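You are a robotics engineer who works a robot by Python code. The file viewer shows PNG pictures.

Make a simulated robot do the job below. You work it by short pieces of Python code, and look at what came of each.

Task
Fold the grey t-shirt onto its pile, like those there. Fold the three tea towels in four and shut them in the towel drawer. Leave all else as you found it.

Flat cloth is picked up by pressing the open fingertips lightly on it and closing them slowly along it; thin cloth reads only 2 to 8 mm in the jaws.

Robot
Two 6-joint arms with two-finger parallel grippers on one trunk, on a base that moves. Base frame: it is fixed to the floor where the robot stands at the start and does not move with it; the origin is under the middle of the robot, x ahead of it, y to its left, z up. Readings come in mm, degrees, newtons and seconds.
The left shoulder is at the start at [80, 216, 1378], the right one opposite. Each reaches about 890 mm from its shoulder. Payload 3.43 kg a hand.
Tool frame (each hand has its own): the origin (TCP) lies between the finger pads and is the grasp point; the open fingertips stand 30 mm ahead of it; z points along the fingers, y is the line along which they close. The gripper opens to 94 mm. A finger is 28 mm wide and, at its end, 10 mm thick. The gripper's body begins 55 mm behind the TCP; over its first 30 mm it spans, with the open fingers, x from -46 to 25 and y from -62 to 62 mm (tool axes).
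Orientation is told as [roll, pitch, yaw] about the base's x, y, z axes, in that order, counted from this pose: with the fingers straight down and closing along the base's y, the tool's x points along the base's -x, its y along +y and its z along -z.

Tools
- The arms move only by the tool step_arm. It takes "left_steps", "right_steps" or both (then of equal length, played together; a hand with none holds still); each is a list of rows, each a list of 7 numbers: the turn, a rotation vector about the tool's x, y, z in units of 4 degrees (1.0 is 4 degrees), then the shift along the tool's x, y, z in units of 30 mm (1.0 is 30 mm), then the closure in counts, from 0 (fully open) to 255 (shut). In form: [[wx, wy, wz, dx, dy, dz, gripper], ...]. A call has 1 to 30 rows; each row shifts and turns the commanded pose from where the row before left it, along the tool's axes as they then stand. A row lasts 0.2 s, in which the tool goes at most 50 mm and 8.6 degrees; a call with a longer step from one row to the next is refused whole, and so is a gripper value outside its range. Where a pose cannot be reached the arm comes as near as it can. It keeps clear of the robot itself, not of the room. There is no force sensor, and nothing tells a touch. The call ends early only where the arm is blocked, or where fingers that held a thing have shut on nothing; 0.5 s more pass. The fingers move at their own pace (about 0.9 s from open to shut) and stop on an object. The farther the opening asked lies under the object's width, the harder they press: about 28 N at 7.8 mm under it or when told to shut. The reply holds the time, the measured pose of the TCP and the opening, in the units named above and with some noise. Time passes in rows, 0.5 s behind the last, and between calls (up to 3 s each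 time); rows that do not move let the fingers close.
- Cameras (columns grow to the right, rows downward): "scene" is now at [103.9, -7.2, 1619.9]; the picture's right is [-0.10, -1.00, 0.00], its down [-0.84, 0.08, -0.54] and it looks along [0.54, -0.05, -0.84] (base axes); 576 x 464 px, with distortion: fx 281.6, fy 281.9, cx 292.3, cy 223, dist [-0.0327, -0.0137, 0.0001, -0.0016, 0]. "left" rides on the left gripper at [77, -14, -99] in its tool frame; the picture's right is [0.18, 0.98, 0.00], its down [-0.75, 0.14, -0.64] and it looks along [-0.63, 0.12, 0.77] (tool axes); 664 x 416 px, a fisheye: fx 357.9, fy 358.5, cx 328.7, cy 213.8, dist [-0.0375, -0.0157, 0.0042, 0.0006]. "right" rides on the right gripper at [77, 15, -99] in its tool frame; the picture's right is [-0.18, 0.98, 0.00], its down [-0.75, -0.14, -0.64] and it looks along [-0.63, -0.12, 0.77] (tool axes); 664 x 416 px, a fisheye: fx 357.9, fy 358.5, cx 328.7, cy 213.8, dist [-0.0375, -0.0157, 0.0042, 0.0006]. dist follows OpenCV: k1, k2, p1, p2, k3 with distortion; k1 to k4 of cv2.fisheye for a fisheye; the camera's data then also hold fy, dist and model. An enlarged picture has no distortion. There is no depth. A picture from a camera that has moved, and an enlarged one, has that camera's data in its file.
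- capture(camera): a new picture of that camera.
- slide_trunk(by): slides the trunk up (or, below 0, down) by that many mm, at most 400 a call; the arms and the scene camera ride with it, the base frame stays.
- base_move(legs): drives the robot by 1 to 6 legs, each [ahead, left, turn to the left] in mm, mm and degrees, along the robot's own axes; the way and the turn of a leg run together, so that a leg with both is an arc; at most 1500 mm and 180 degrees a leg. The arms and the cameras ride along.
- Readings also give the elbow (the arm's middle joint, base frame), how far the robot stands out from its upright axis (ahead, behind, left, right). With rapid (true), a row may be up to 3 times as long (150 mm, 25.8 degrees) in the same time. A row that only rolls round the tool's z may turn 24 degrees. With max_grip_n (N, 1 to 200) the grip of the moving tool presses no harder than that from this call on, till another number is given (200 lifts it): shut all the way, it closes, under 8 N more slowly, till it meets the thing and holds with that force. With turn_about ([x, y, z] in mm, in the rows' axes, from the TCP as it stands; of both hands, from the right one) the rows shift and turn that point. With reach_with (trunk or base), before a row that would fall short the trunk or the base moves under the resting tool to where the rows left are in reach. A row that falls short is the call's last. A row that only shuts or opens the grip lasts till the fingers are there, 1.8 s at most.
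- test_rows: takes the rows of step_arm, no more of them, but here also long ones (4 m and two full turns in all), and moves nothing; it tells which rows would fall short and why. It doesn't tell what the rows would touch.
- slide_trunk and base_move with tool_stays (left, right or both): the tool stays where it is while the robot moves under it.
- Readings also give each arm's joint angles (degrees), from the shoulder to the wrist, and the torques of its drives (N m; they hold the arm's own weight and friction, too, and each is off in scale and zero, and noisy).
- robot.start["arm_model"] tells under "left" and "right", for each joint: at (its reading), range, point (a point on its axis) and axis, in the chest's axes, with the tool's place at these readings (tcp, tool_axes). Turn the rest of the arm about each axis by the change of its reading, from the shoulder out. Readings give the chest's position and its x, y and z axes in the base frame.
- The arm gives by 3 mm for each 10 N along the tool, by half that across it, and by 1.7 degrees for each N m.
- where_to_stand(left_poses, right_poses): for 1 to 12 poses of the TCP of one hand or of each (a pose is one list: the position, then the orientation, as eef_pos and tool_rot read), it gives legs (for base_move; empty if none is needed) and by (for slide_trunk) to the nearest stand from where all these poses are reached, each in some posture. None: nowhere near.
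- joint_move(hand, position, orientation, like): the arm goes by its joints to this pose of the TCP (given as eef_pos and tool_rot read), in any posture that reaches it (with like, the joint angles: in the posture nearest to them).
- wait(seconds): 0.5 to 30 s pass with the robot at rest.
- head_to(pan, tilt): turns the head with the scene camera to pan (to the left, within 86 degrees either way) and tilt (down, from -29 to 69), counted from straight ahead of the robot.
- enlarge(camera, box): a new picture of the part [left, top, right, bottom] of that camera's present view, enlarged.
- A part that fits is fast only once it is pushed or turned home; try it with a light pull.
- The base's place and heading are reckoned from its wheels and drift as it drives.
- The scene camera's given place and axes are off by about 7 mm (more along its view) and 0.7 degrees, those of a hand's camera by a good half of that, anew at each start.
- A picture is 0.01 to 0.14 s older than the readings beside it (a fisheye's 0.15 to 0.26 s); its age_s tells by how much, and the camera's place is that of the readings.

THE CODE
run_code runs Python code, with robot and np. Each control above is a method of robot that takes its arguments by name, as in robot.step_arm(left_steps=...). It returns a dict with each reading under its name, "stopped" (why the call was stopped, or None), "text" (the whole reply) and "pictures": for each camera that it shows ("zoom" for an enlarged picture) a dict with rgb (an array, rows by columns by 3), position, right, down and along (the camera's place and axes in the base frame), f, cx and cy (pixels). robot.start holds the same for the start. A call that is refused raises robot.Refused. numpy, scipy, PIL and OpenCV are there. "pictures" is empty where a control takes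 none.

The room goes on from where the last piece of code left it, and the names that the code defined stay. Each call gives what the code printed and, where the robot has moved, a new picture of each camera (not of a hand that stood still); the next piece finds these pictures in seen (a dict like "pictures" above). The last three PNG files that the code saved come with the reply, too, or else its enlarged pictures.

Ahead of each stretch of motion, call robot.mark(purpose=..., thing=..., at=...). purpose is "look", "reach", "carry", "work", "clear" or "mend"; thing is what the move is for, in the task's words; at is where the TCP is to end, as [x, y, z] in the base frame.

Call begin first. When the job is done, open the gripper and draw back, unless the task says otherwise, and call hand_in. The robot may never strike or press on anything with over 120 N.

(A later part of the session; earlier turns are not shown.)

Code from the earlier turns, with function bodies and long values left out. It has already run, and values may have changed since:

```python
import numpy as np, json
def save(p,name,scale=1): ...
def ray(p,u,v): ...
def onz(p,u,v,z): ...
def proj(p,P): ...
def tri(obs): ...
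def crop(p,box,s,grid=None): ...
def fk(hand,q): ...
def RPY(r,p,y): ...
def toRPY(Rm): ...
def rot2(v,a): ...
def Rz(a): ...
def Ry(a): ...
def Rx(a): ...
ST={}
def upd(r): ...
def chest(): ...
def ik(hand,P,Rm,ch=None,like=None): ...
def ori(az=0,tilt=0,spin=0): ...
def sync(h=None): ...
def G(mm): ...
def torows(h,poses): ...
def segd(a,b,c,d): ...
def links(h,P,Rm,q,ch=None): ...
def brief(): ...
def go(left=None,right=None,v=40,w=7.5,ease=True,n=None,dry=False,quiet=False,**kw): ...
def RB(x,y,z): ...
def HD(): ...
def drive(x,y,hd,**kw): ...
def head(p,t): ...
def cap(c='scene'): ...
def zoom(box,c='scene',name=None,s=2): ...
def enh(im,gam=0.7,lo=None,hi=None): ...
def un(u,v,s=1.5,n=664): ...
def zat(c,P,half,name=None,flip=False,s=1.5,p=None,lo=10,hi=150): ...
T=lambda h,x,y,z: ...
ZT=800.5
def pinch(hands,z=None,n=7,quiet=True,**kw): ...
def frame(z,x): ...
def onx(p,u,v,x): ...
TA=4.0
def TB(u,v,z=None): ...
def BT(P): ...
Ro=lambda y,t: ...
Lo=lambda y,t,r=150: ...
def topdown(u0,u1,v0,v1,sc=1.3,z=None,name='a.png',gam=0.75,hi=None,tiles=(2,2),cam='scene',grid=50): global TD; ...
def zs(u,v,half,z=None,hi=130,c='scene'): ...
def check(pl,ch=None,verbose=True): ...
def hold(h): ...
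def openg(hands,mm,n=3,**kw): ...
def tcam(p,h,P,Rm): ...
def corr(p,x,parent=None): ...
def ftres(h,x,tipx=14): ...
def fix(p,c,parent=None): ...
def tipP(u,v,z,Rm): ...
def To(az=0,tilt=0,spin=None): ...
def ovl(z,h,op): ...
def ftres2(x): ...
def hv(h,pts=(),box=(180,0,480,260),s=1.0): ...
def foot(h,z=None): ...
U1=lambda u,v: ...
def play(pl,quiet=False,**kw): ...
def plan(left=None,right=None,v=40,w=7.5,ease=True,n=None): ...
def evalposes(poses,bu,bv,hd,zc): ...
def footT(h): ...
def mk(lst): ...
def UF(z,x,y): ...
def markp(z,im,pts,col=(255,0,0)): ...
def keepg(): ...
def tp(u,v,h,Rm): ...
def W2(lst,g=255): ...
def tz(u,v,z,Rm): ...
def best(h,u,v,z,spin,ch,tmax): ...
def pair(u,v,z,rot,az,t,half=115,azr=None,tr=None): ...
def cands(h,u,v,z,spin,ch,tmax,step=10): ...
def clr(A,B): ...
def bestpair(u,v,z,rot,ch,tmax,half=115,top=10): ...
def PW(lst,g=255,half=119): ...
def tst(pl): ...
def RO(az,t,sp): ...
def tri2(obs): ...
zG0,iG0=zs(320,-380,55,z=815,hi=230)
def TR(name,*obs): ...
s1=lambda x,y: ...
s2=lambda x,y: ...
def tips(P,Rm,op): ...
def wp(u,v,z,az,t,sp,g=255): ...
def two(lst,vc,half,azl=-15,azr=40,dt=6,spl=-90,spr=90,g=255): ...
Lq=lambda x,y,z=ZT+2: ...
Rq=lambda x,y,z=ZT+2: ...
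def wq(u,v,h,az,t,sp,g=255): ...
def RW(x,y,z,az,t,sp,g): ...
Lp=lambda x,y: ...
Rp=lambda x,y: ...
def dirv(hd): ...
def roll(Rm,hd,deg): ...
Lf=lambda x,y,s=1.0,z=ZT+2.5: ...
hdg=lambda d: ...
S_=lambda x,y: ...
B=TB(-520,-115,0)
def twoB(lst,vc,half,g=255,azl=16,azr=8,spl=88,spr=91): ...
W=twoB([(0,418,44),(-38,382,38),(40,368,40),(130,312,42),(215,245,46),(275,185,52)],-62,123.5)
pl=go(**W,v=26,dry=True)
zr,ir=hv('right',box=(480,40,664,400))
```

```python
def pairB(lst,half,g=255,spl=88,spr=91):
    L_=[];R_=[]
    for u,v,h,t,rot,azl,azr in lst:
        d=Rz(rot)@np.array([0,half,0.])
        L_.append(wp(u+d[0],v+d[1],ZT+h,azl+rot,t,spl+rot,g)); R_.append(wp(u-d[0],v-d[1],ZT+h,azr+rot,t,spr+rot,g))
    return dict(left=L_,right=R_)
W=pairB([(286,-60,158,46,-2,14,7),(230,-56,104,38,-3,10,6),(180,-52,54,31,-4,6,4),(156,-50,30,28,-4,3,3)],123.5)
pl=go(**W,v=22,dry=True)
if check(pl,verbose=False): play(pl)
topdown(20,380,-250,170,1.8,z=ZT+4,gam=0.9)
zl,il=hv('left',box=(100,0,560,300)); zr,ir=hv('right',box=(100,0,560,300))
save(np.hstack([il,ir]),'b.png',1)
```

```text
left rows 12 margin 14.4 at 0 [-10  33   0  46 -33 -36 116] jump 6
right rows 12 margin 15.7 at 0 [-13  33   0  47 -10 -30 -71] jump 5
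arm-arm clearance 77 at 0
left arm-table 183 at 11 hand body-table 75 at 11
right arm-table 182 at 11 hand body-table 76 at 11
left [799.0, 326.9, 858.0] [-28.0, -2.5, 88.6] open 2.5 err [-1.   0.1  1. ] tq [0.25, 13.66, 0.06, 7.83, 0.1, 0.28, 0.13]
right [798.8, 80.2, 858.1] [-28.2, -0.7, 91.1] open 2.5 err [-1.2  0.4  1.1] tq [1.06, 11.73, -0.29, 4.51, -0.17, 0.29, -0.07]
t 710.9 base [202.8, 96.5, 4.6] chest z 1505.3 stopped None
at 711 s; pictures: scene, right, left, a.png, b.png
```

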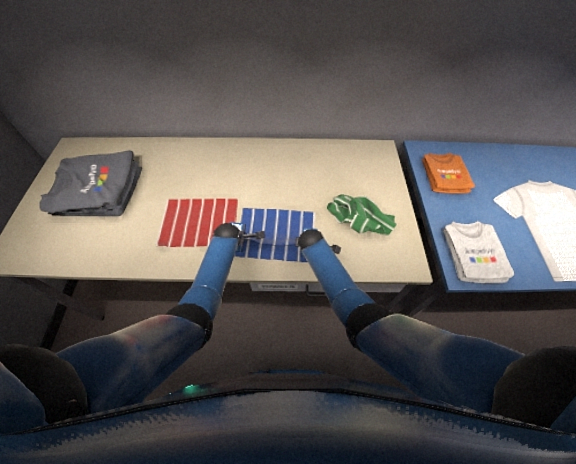

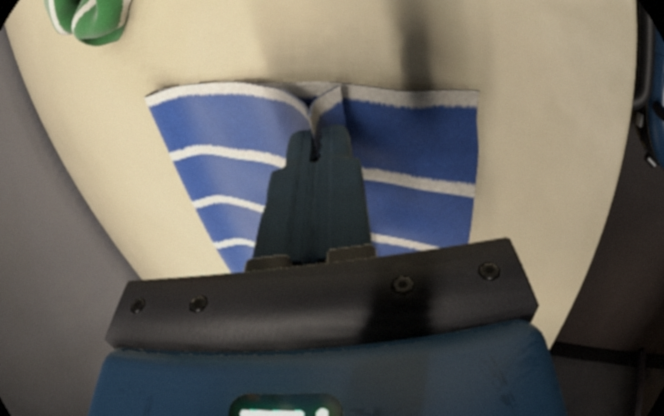

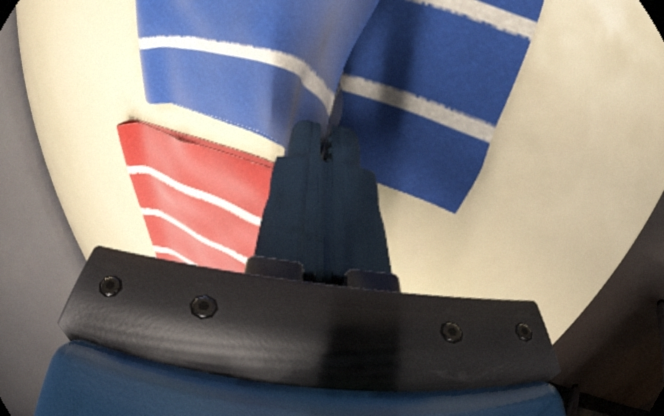

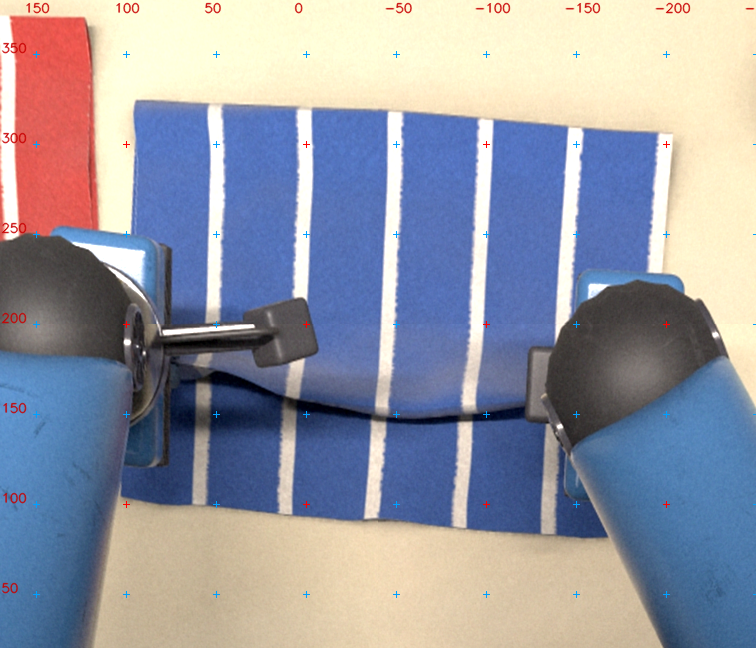

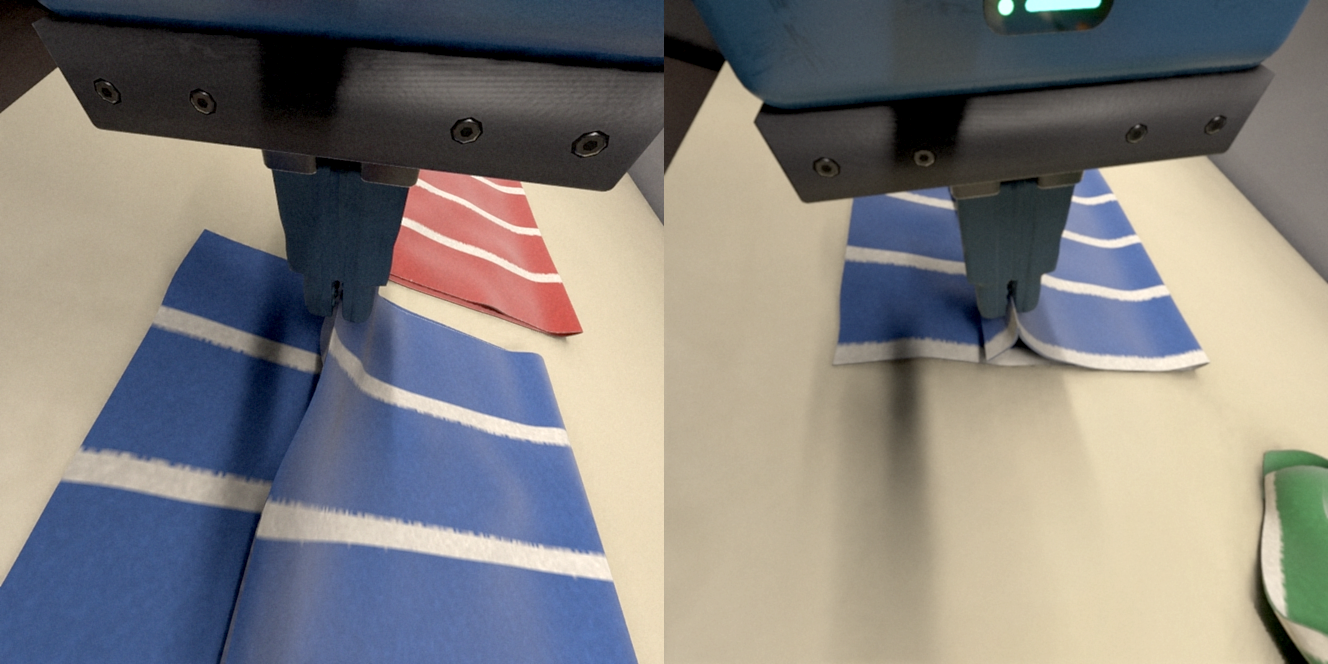

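```python
W=pairB([(146,-47,22,28,-4,2,2),(137,-45,15,28,-4,2,2)],124)
go(**W,v=10,quiet=True)
robot.mark(purpose='clear',thing='blue tea towel, folded in half',at=[float(x) for x in TB(60,80,900)])
Ls=[];Rs=[]
for u,h,g in [(136,15,9),(132,15,15),(115,15,16),(92,16,18),(72,26,24),(55,70,34)]:
    W=pairB([(u,-45+(137-u)*0.07,h,28,-4,2,2)],124,G(g)); Ls+=W['left']; Rs+=W['right']
go(left=Ls,right=Rs,v=13,quiet=True); brief()
topdown(20,380,-250,170,1.8,z=ZT+4,gam=0.9)
zl,il=hv('left',box=(100,0,560,300)); zr,ir=hv('right',box=(100,0,560,300))
save(np.hstack([il,ir]),'b.png',1)
```

```text
left [696.3, 330.6, 897.8] [-28.2, -2.0, 88.5] open 33.6 err [-2.2 -0.6  0.8] tq [0.76, 8.53, 0.1, 8.42, 0.04, 0.38, 0.08]
right [697.0, 82.9, 898.1] [-27.8, -0.7, 91.1] open 34.2 err [-1.5 -0.3  1.1] tq [1.39, 7.57, -0.43, 4.17, -0.3, 0.32, -0.02]
t 714.6 base [202.8, 96.5, 4.6] chest z 1505.3 stopped None
at 715 s; pictures: scene, right, left, a.png, b.png
```

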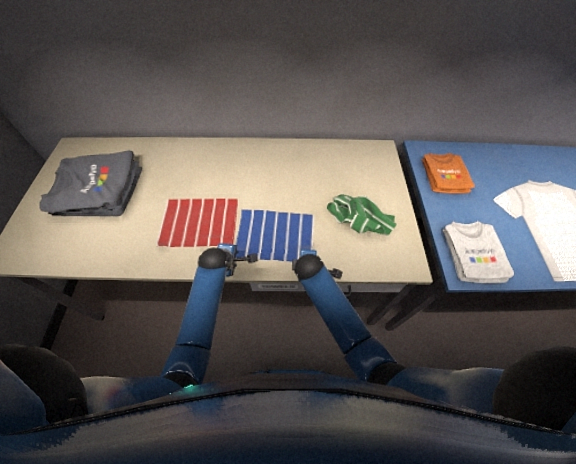

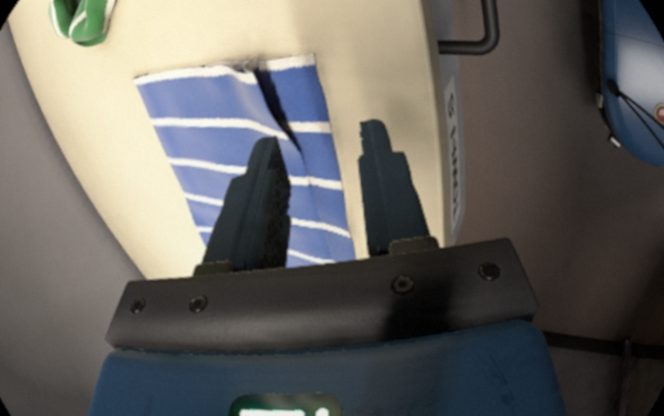

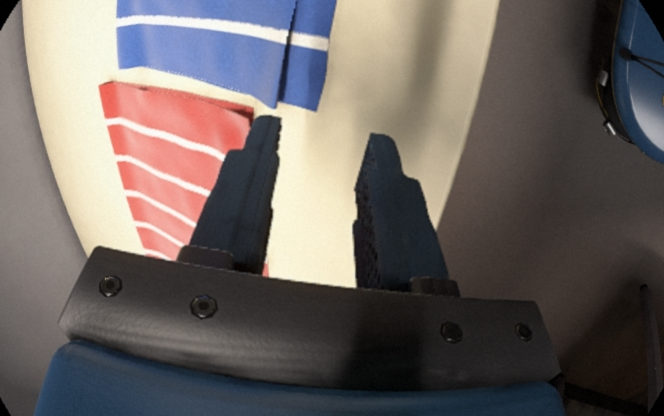

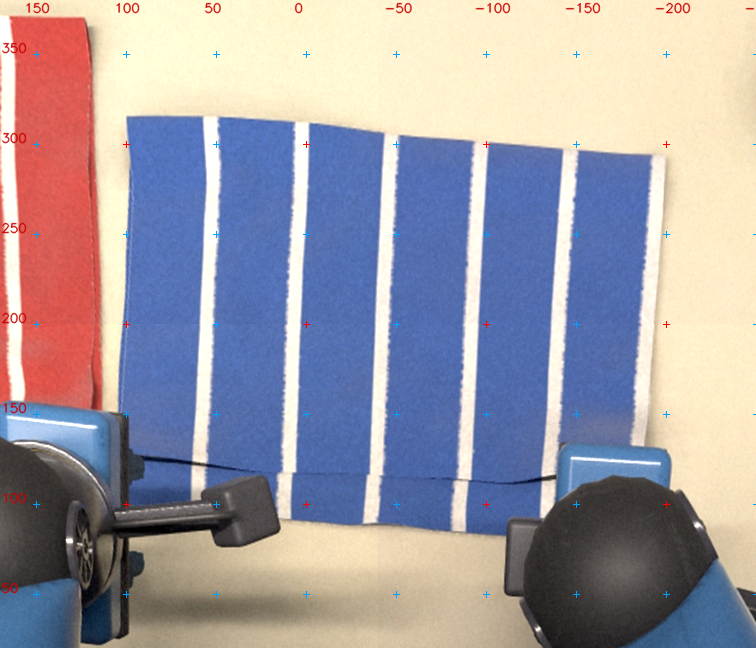

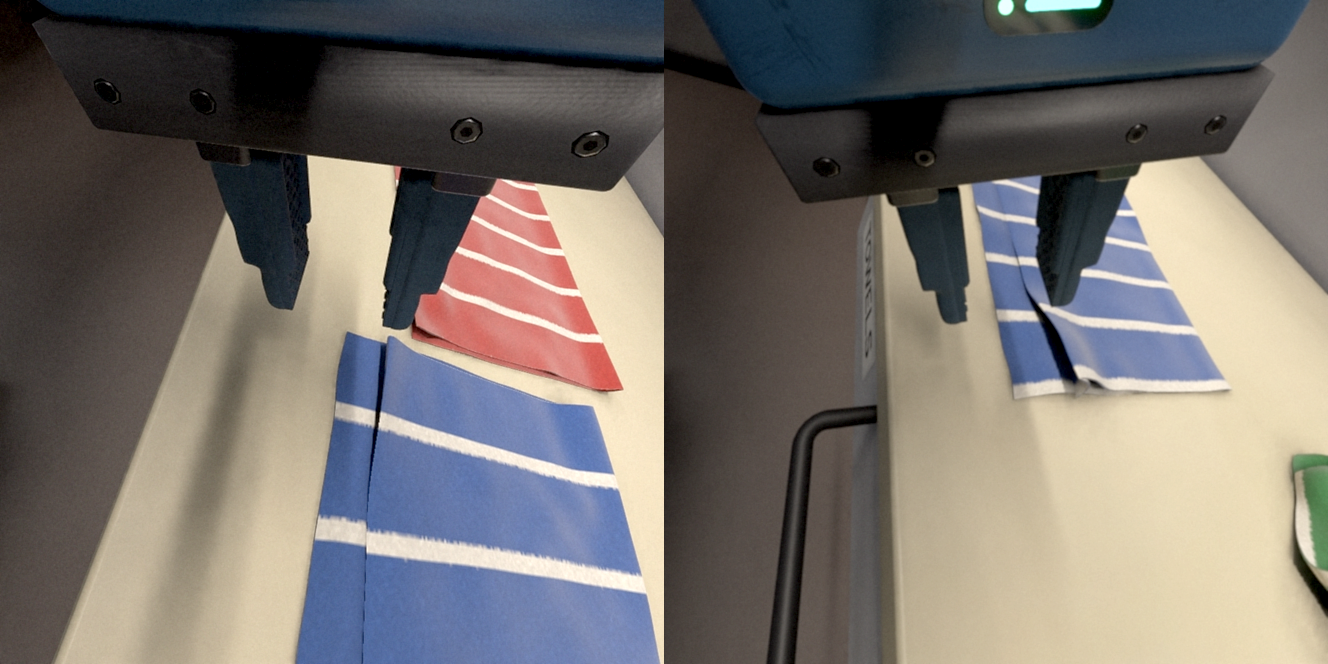

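```python
zS,imS=zs(115,-45,36,z=806,hi=220); save(imS,'a.png',1.6)
zl,il=hv('left',box=(230,0,340,130)); zr,ir=hv('right',box=(210,40,330,170))
save(np.hstack([il,ir]),'b.png',1)
```

```text
at 715 s; pictures: a.png, b.png
```

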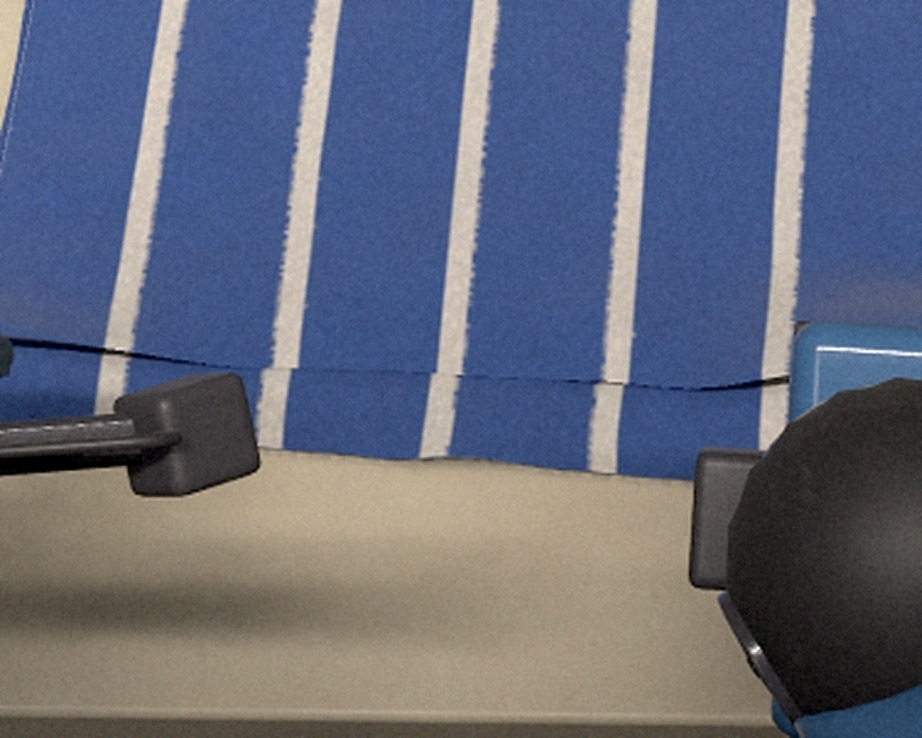

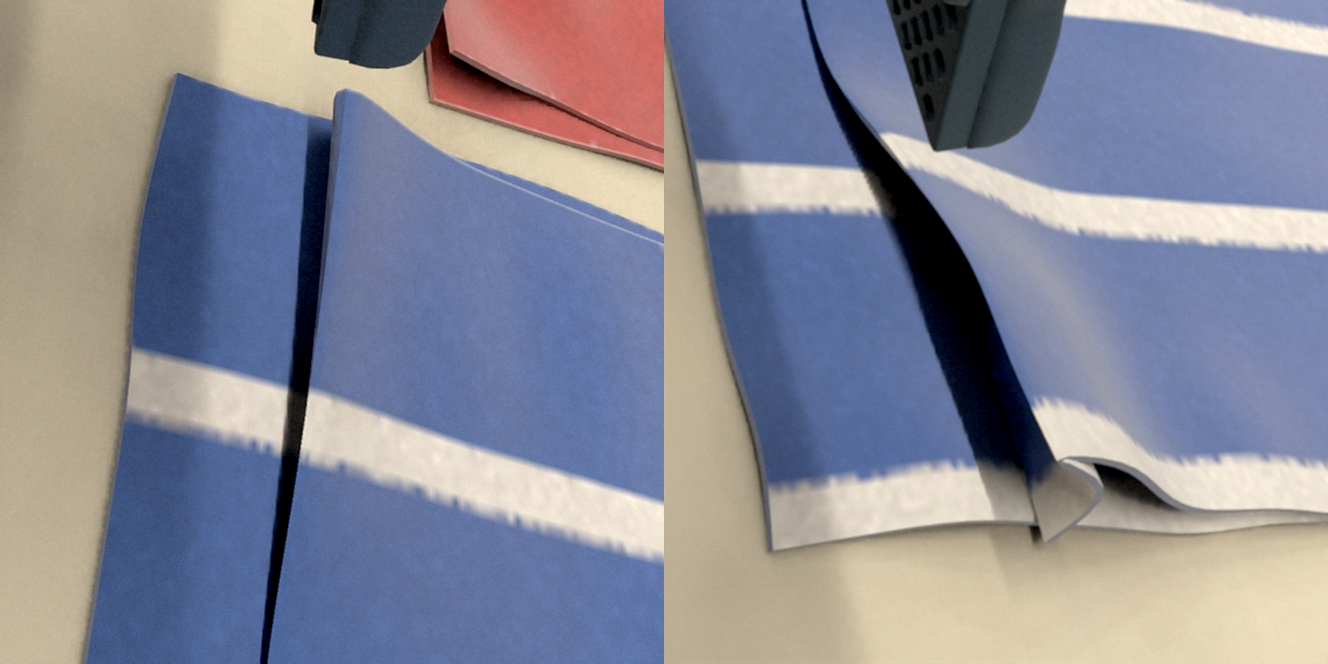

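```python
for z in (810,816): print(z,'L',Lq(342,92,z),Lq(305,420,z),'R',Rq(1060,460,z),Rq(885,135,z))
print('bottom',Lq(176,74,803),Rq(771,549,803),'R corner',Rq(1043,540,804))
robot.mark(purpose='mend',thing='blue tea towel: untuck the edge',at=[float(x) for x in TB(128,80,838)])
sync()
a=To(0,0,86); b=To(0,0,86)
WL=[(TB(100,80,895),To(0,14,86),G(36)),(TB(130,80,862),a,G(38))]; WR=[(TB(90,-170,895),To(0,14,86),G(36)),(TB(118,-170,862),b,G(38))]
go(left=WL,right=WR,v=30)
zl,il=hv('left',foot('left',ZT+7),box=(180,0,480,240)); zr,ir=hv('right',foot('right',ZT+7),box=(180,0,480,240))
save(np.hstack([il,ir]),'b.png',1)
```

```text
810 L [127. 101. 810.] [120.  54. 810.] R [ 127. -185.  810.] [ 116. -133.  810.]
816 L [122.  98. 816.] [116.  52. 816.] R [ 122. -187.  816.] [ 110. -137.  816.]
bottom [101.  99. 803.] [  80. -191.  803.] R corner [ 125. -194.  804.]
left rows 11 margin 3.7 at 10 [ -3  36   0  29   0 -65  88] jump 12
right rows 11 margin 0.1 at 10 [-17  43   0  15   0 -58 -68] jump 14
arm-arm clearance 93 at 0
left arm-table 212 at 10 hand body-table 116 at 10
right arm-table 211 at 10 hand body-table 116 at 10
left [779.8, 332.1, 862.2] [0.1, 0.2, 89.9] open 36.4 err [0.7 0.2 0.2] tq [1.08, 17.67, 0.1, 7.12, 0.08, -0.25, 0.06]
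right [784.2, 81.2, 862.4] [-0.3, 0.4, 90.1] open 37.2 err [-0.4 -0.4  0.4] tq [0.85, 14.51, -0.6, 3.54, -0.13, 0.0, 0.03]
t 717.5 base [202.8, 96.5, 4.6] chest z 1505.3 stopped None
at 717 s; pictures: scene, right, left, b.png
```

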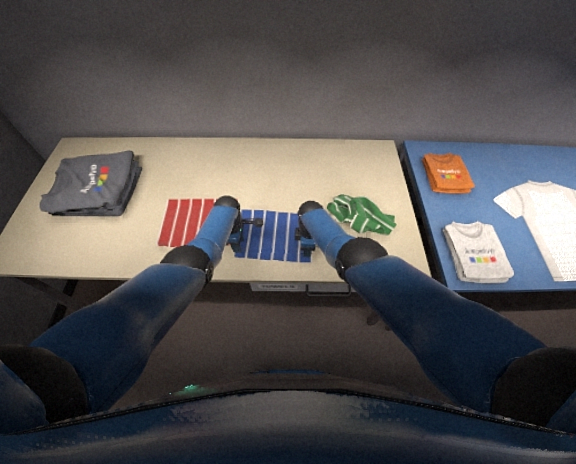

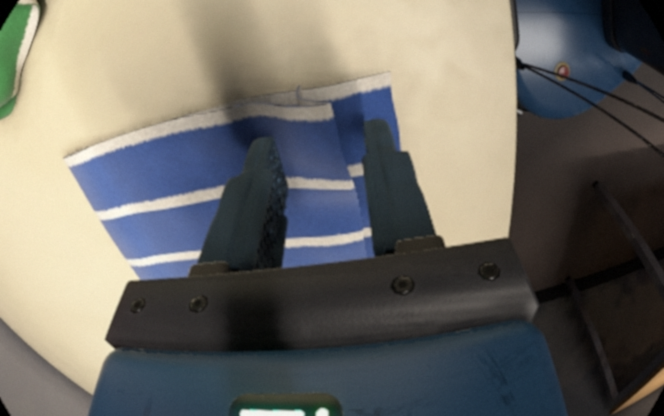

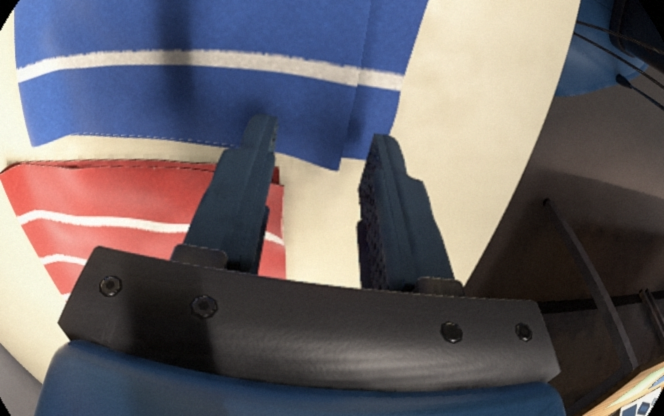

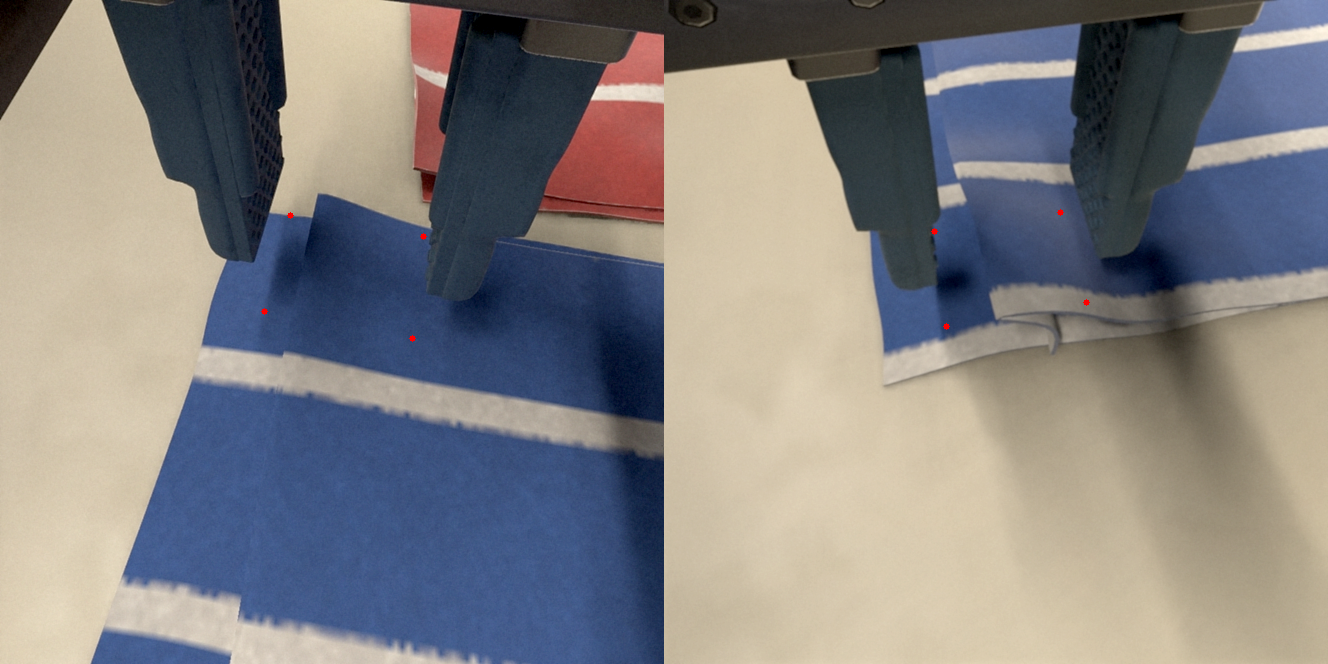

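```python
for z in (810,816,822): print(z,'L',Lq(319,194,z),Lq(283,372,z),'R',Rq(996,319,z),Rq(956,170,z))
upd(robot.slide_trunk(by=-90,tool_stays='both')); sync()
go(left=[(TB(128,80,837),a,G(40))],right=[(TB(120,-170,838),b,G(40))],v=12,quiet=True)
pinch(['left','right'],n=6)
if min(ST['left_opening'],ST['right_opening'])>1:
    go(left=[(TB(140,80,850),a,255),(TB(160,80,880),a,255)],right=[(TB(130,-170,850),b,255),(TB(146,-169,880),b,255)],v=14,quiet=True); brief()
zl,il=hv('left',box=(150,0,510,280)); zr,ir=hv('right',box=(150,0,510,280))
save(np.hstack([il,ir]),'b.png',1)
zS,imS=zs(135,-45,40,z=830,hi=220); save(imS,'a.png',1.4)
```

```text
810 L [120. 101. 810.] [118.  53. 810.] R [ 111. -185.  810.] [ 111. -137.  810.]
816 L [121.  97. 816.] [119.  51. 816.] R [ 111. -187.  816.] [ 110. -141.  816.]
822 L [122.  93. 822.] [120.  49. 822.] R [ 110. -190.  822.] [ 110. -146.  822.]
pinch [('left', 2.5, [777.4, 331.9, 836.8]), ('right', 2.8, [786.5, 82.5, 838.5])]
left [808.7, 334.2, 879.5] [0.2, 0.2, 89.9] open 2.5 err [-0.3  0.2 -0.5] tq [0.84, 18.42, 0.22, 8.26, 0.07, -0.1, 0.09]
right [812.4, 85.0, 880.2] [0.3, -0.1, 90.1] open 2.8 err [-0.   0.4  0.2] tq [0.77, 14.79, -0.63, 4.52, -0.11, -0.04, 0.09]
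t 730.7 base [202.8, 96.5, 4.6] chest z 1415.4 stopped None
at 731 s; pictures: scene, right, left, b.png, a.png
```

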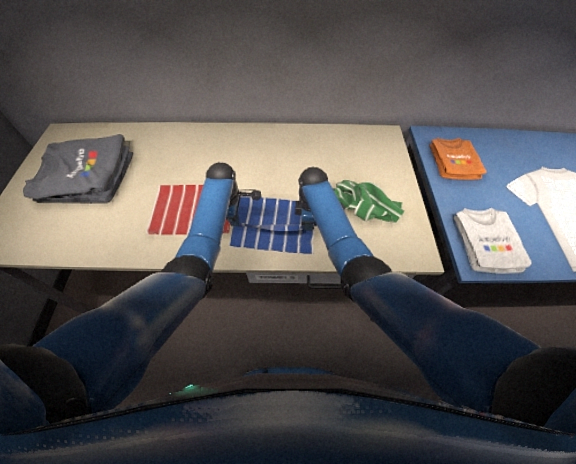

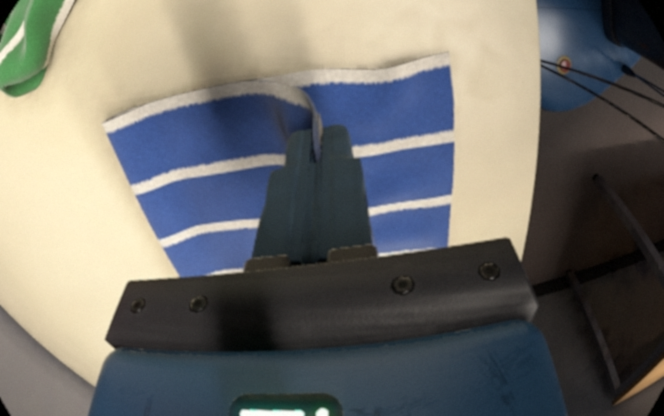

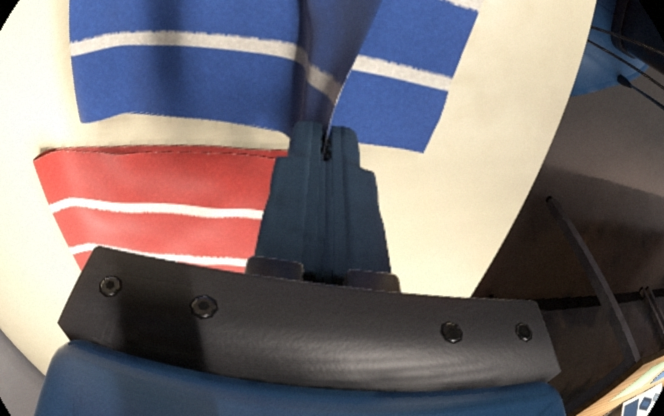

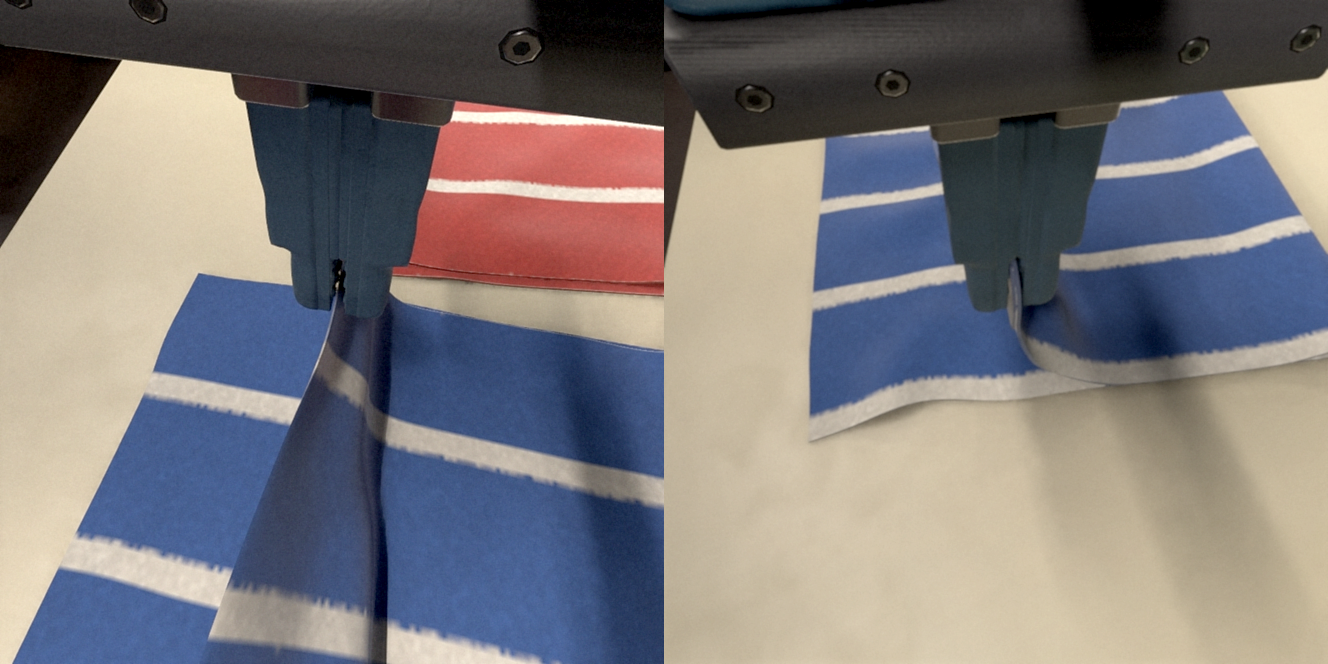

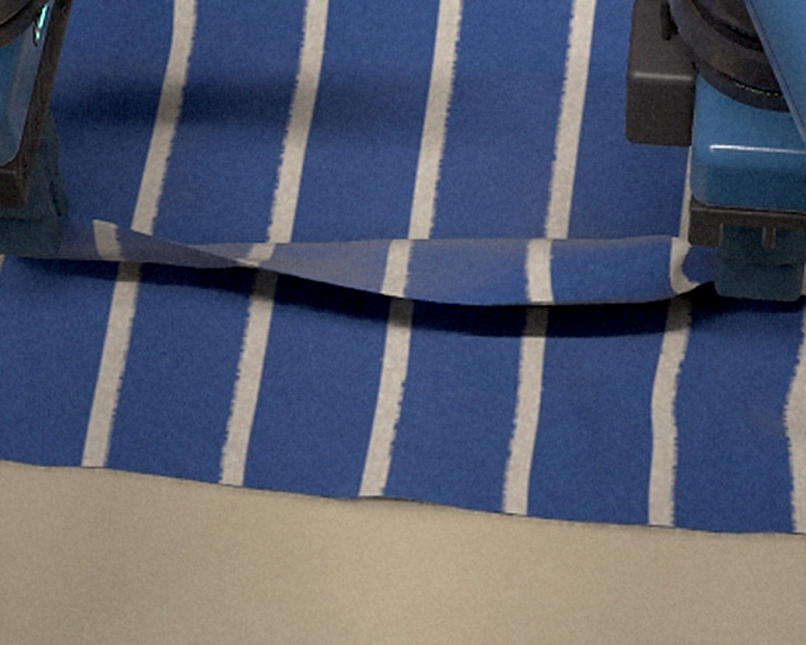

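```python
go(left=[wp(135,80,ZT+42,0,0,86),wp(114,81,ZT+28,0,0,86)],right=[wp(125,-169,ZT+42,0,0,86),wp(106,-168,ZT+28,0,0,86)],v=12,quiet=True); brief()
zl,il=hv('left',box=(150,0,510,280)); zr,ir=hv('right',box=(150,0,510,280))
save(np.hstack([il,ir]),'b.png',1)
topdown(20,380,-250,170,1.8,z=ZT+4,gam=0.9)
```

```text
left [763.0, 331.5, 858.8] [0.2, 0.2, 89.9] open 2.5 err [-0.1 -0.3  0.3] tq [1.54, 15.73, 0.15, 7.8, 0.0, -0.07, 0.03]
right [772.6, 82.8, 858.9] [0.3, -0.1, 90.1] open 2.8 err [ 0.1 -0.   0.4] tq [0.62, 13.27, -0.48, 4.45, -0.09, 0.05, 0.05]
t 732.1 base [202.8, 96.5, 4.6] chest z 1415.4 stopped None
at 732 s; pictures: scene, right, left, b.png, a.png
```

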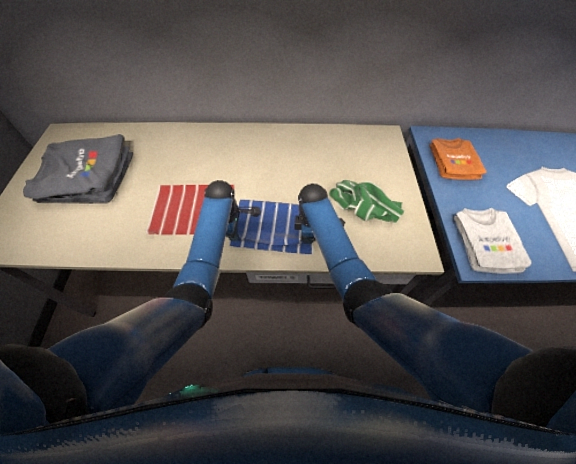

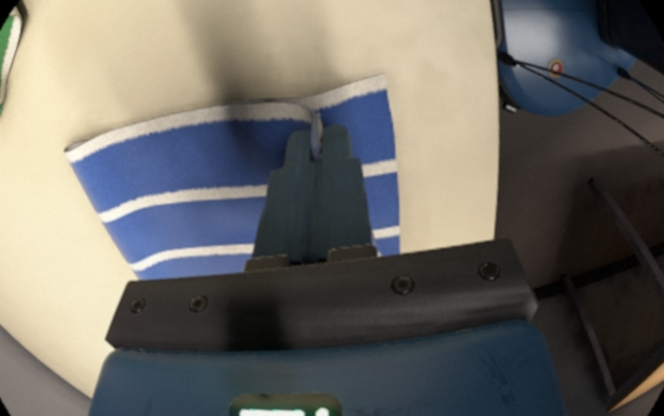

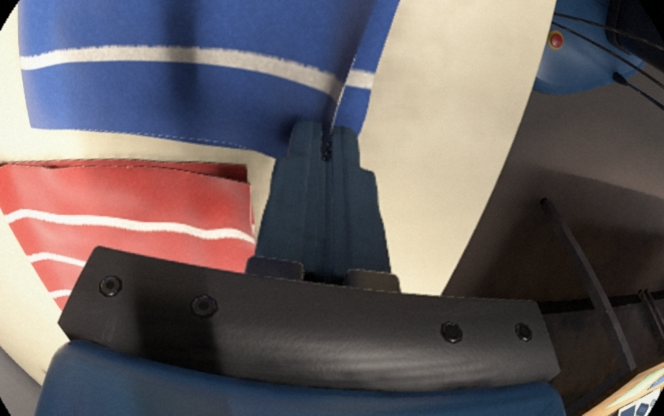

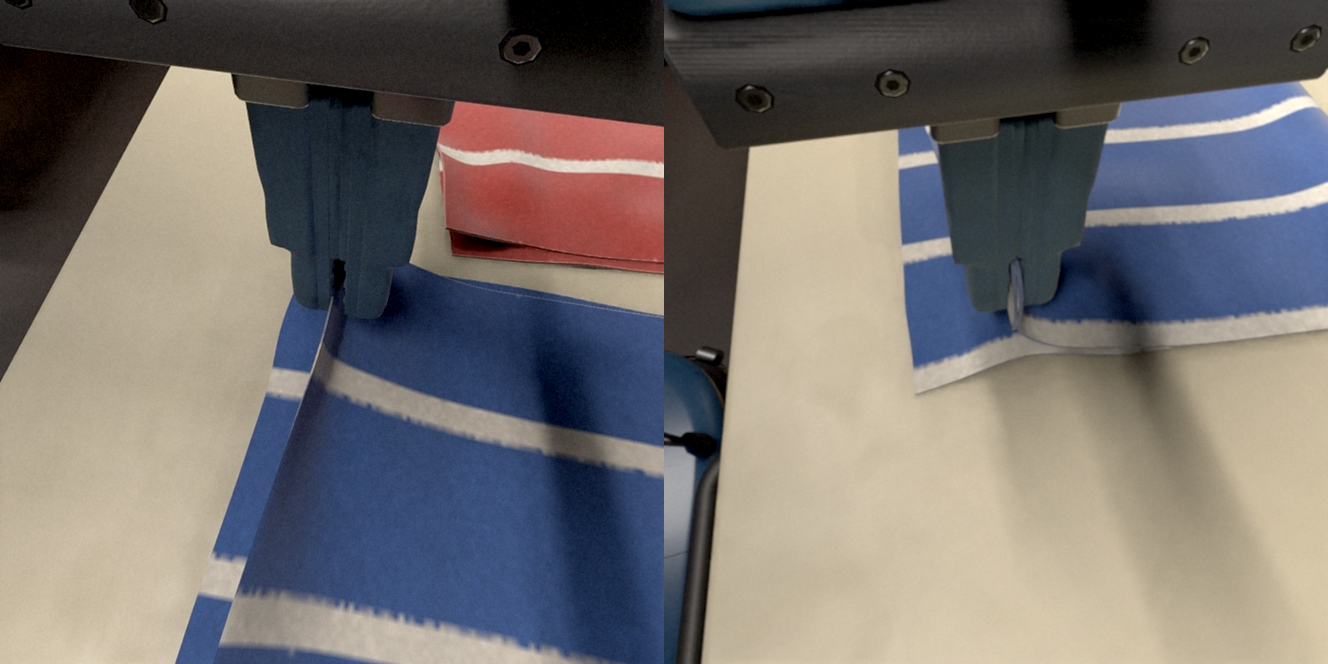

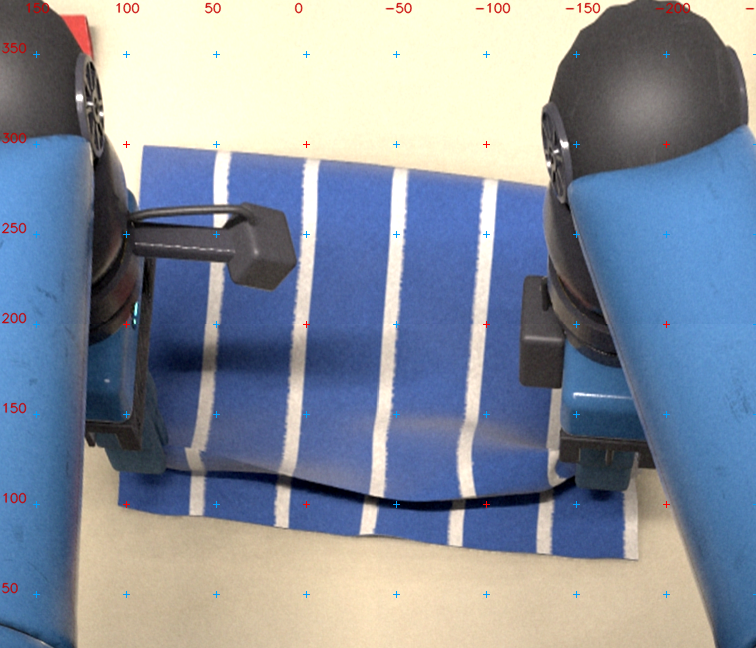

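```python
go(left=[wp(107,82,ZT+18,0,0,86),wp(106,82,ZT+8,0,0,86)],right=[wp(96,-167,ZT+20,0,-4,86),wp(95,-167,ZT+14,0,-8,86)],v=10,quiet=True)
robot.mark(purpose='clear',thing='blue tea towel, folded in half',at=[float(x) for x in TB(95,82,880)])
go(left=[wp(104,82,ZT+9,0,0,86,G(16)),wp(98,82,ZT+14,0,0,86,G(30)),wp(90,82,ZT+45,0,4,86,G(34))],right=[wp(91,-167,ZT+15,0,-8,86,G(20)),wp(82,-167,ZT+17,0,-8,86,G(42)),wp(80,-167,ZT+45,0,0,86,G(44))],v=9,quiet=True); brief()
zl,il=hv('left',box=(150,0,510,280)); zr,ir=hv('right',box=(150,0,510,280))
save(np.hstack([il,ir]),'b.png',1)
topdown(20,380,-250,170,1.8,z=ZT+4,gam=0.9)
```

```text
left [737.3, 330.9, 875.6] [-4.2, -0.1, 89.8] open 34.4 err [ 0.3 -0.   0.2] tq [0.87, 14.21, 0.09, 8.25, 0.1, -0.05, 0.07]
right [746.6, 82.3, 875.6] [0.0, -0.1, 89.7] open 42.8 err [0.1 0.3 0.1] tq [0.79, 12.04, -0.71, 4.59, -0.07, -0.01, -0.02]
t 735.7 base [202.8, 96.5, 4.6] chest z 1415.4 stopped None
at 736 s; pictures: scene, right, left, b.png, a.png
```

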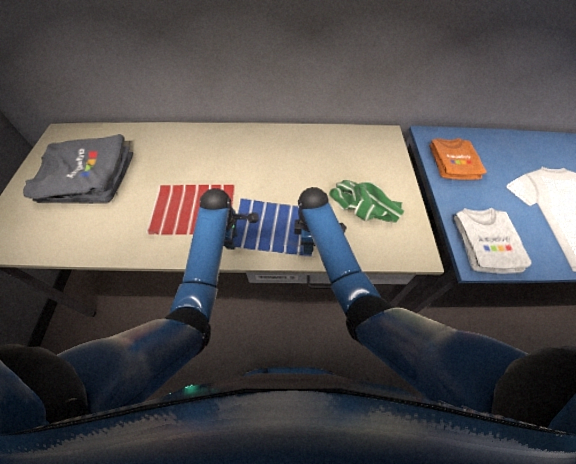

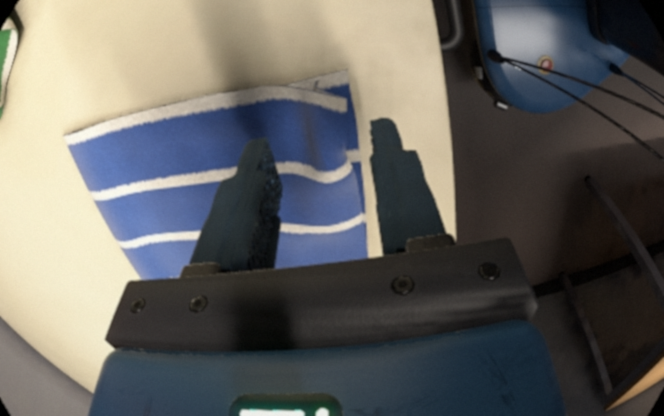

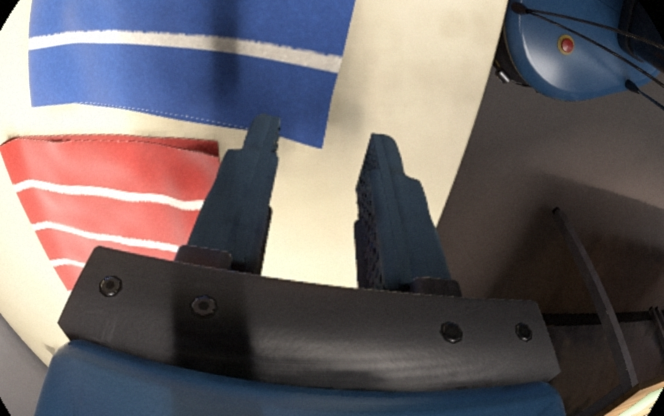

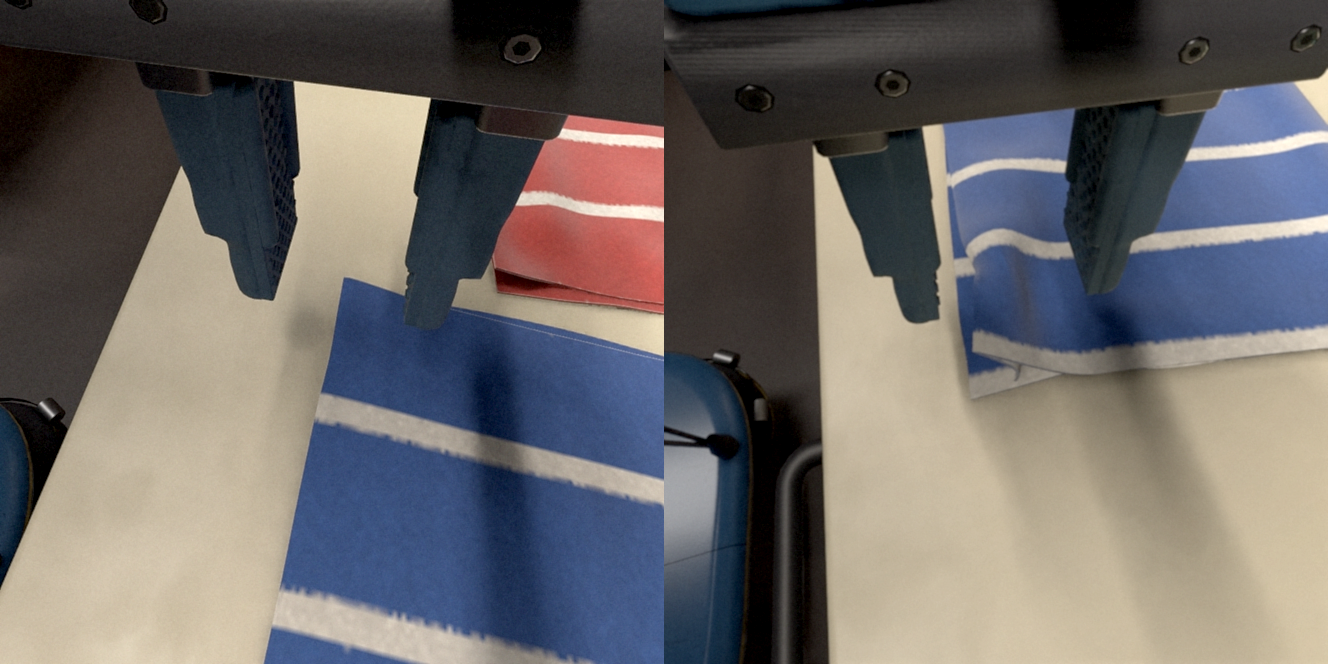

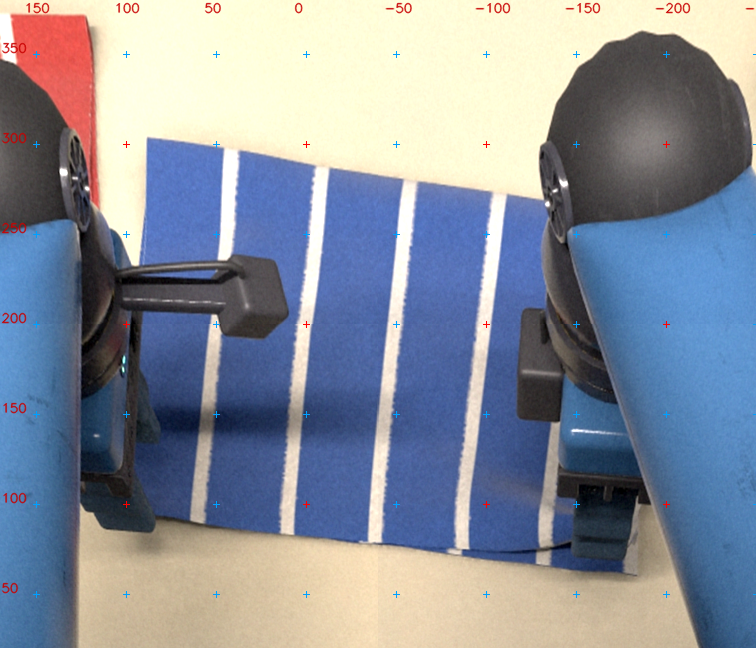

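```python
zG,iG=zs(310,-385,46,z=820,hi=200); save(iG,'a.png',1.7)
save(iG0,'b.png',1.5)
```

```text
at 736 s; pictures: a.png, b.png
```

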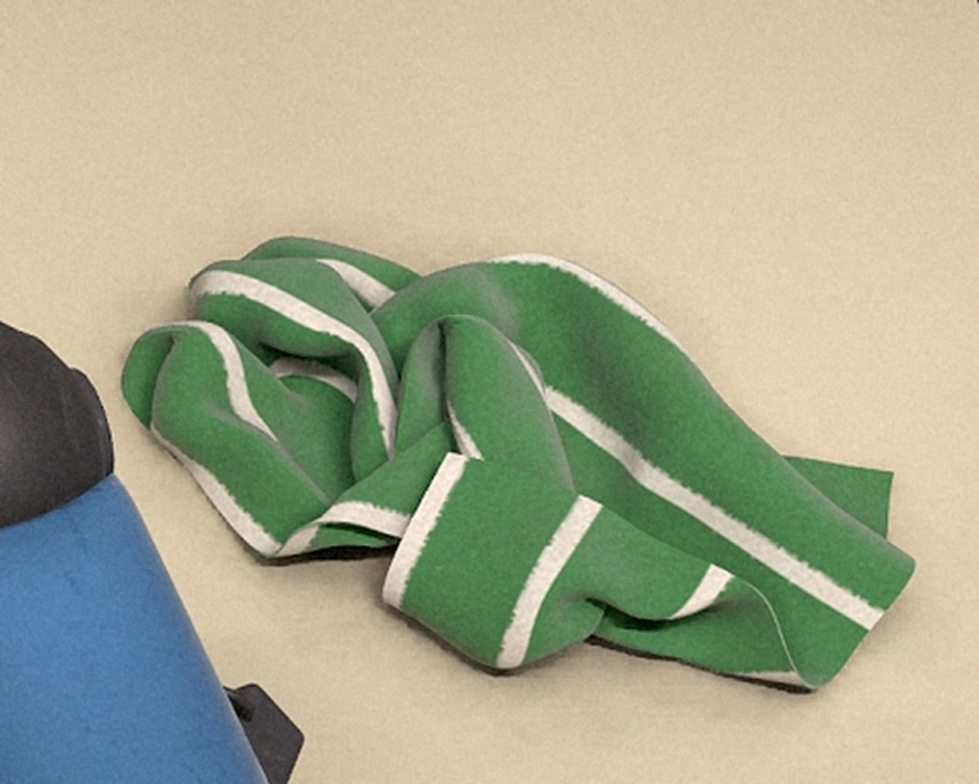

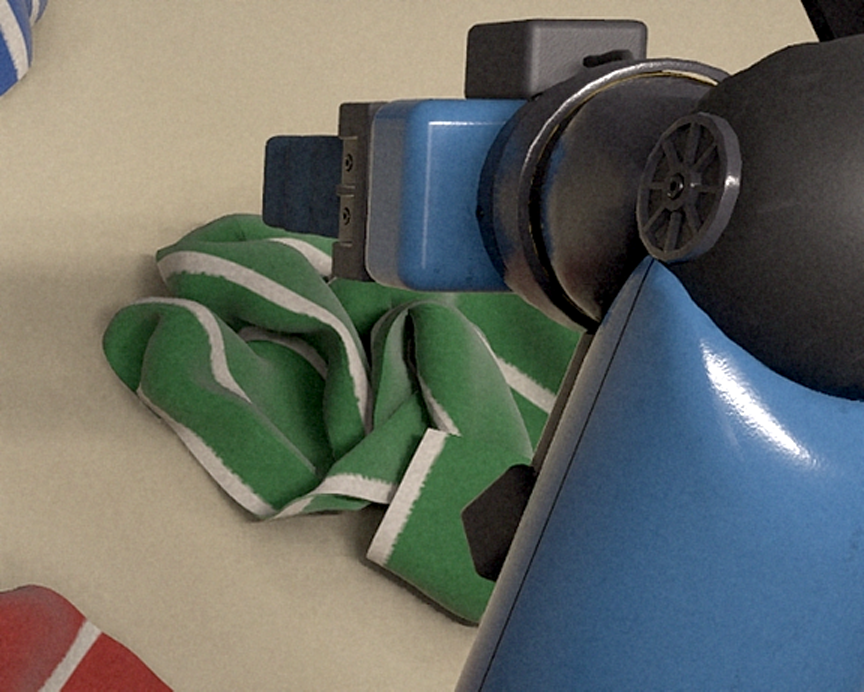

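```python
robot.mark(purpose='reach',thing='green tea towel: two neighbouring corners',at=[float(x) for x in TB(255,-365,870)])
go(left=[RW(540,190,935,0,10,60,G(40)),RW(500,185,985,-10,22,0,G(44))],right=[RW(540,-100,935,0,10,65,G(40)),RW(520,-170,985,10,22,25,G(44))],v=46,w=8.3,quiet=True)
B=TB(-320,-440,0); drive(B[0],B[1],TA)
print(BT(ST['chest position']))
zG,iG=zs(290,-430,52,z=820,hi=200); save(iG,'a.png',1.7)
zl,il=hv('left',box=(130,0,530,280)); zr,ir=hv('right',box=(130,0,530,280))
save(np.hstack([il,ir]),'b.png',1)
```

```text
left [848.4, 1.7, 984.8] [-4.1, -21.7, 4.6] open 44.5 err [0. 0. 0.] tq [0.98, 8.95, 0.07, 8.61, 0.21, 0.38, 0.05]
right [891.8, -350.6, 985.7] [-5.9, -21.5, 29.8] open 42.8 err [0. 0. 0.] tq [0.8, 7.58, -0.37, 4.86, -0.12, 0.32, 0.08]
t 741.0 base [363.0, -219.4, 3.9] chest z 1415.4 stopped None
[-324.60585473 -436.01876    1415.4       ]
at 741 s; pictures: scene, right, left, a.png, b.png
```

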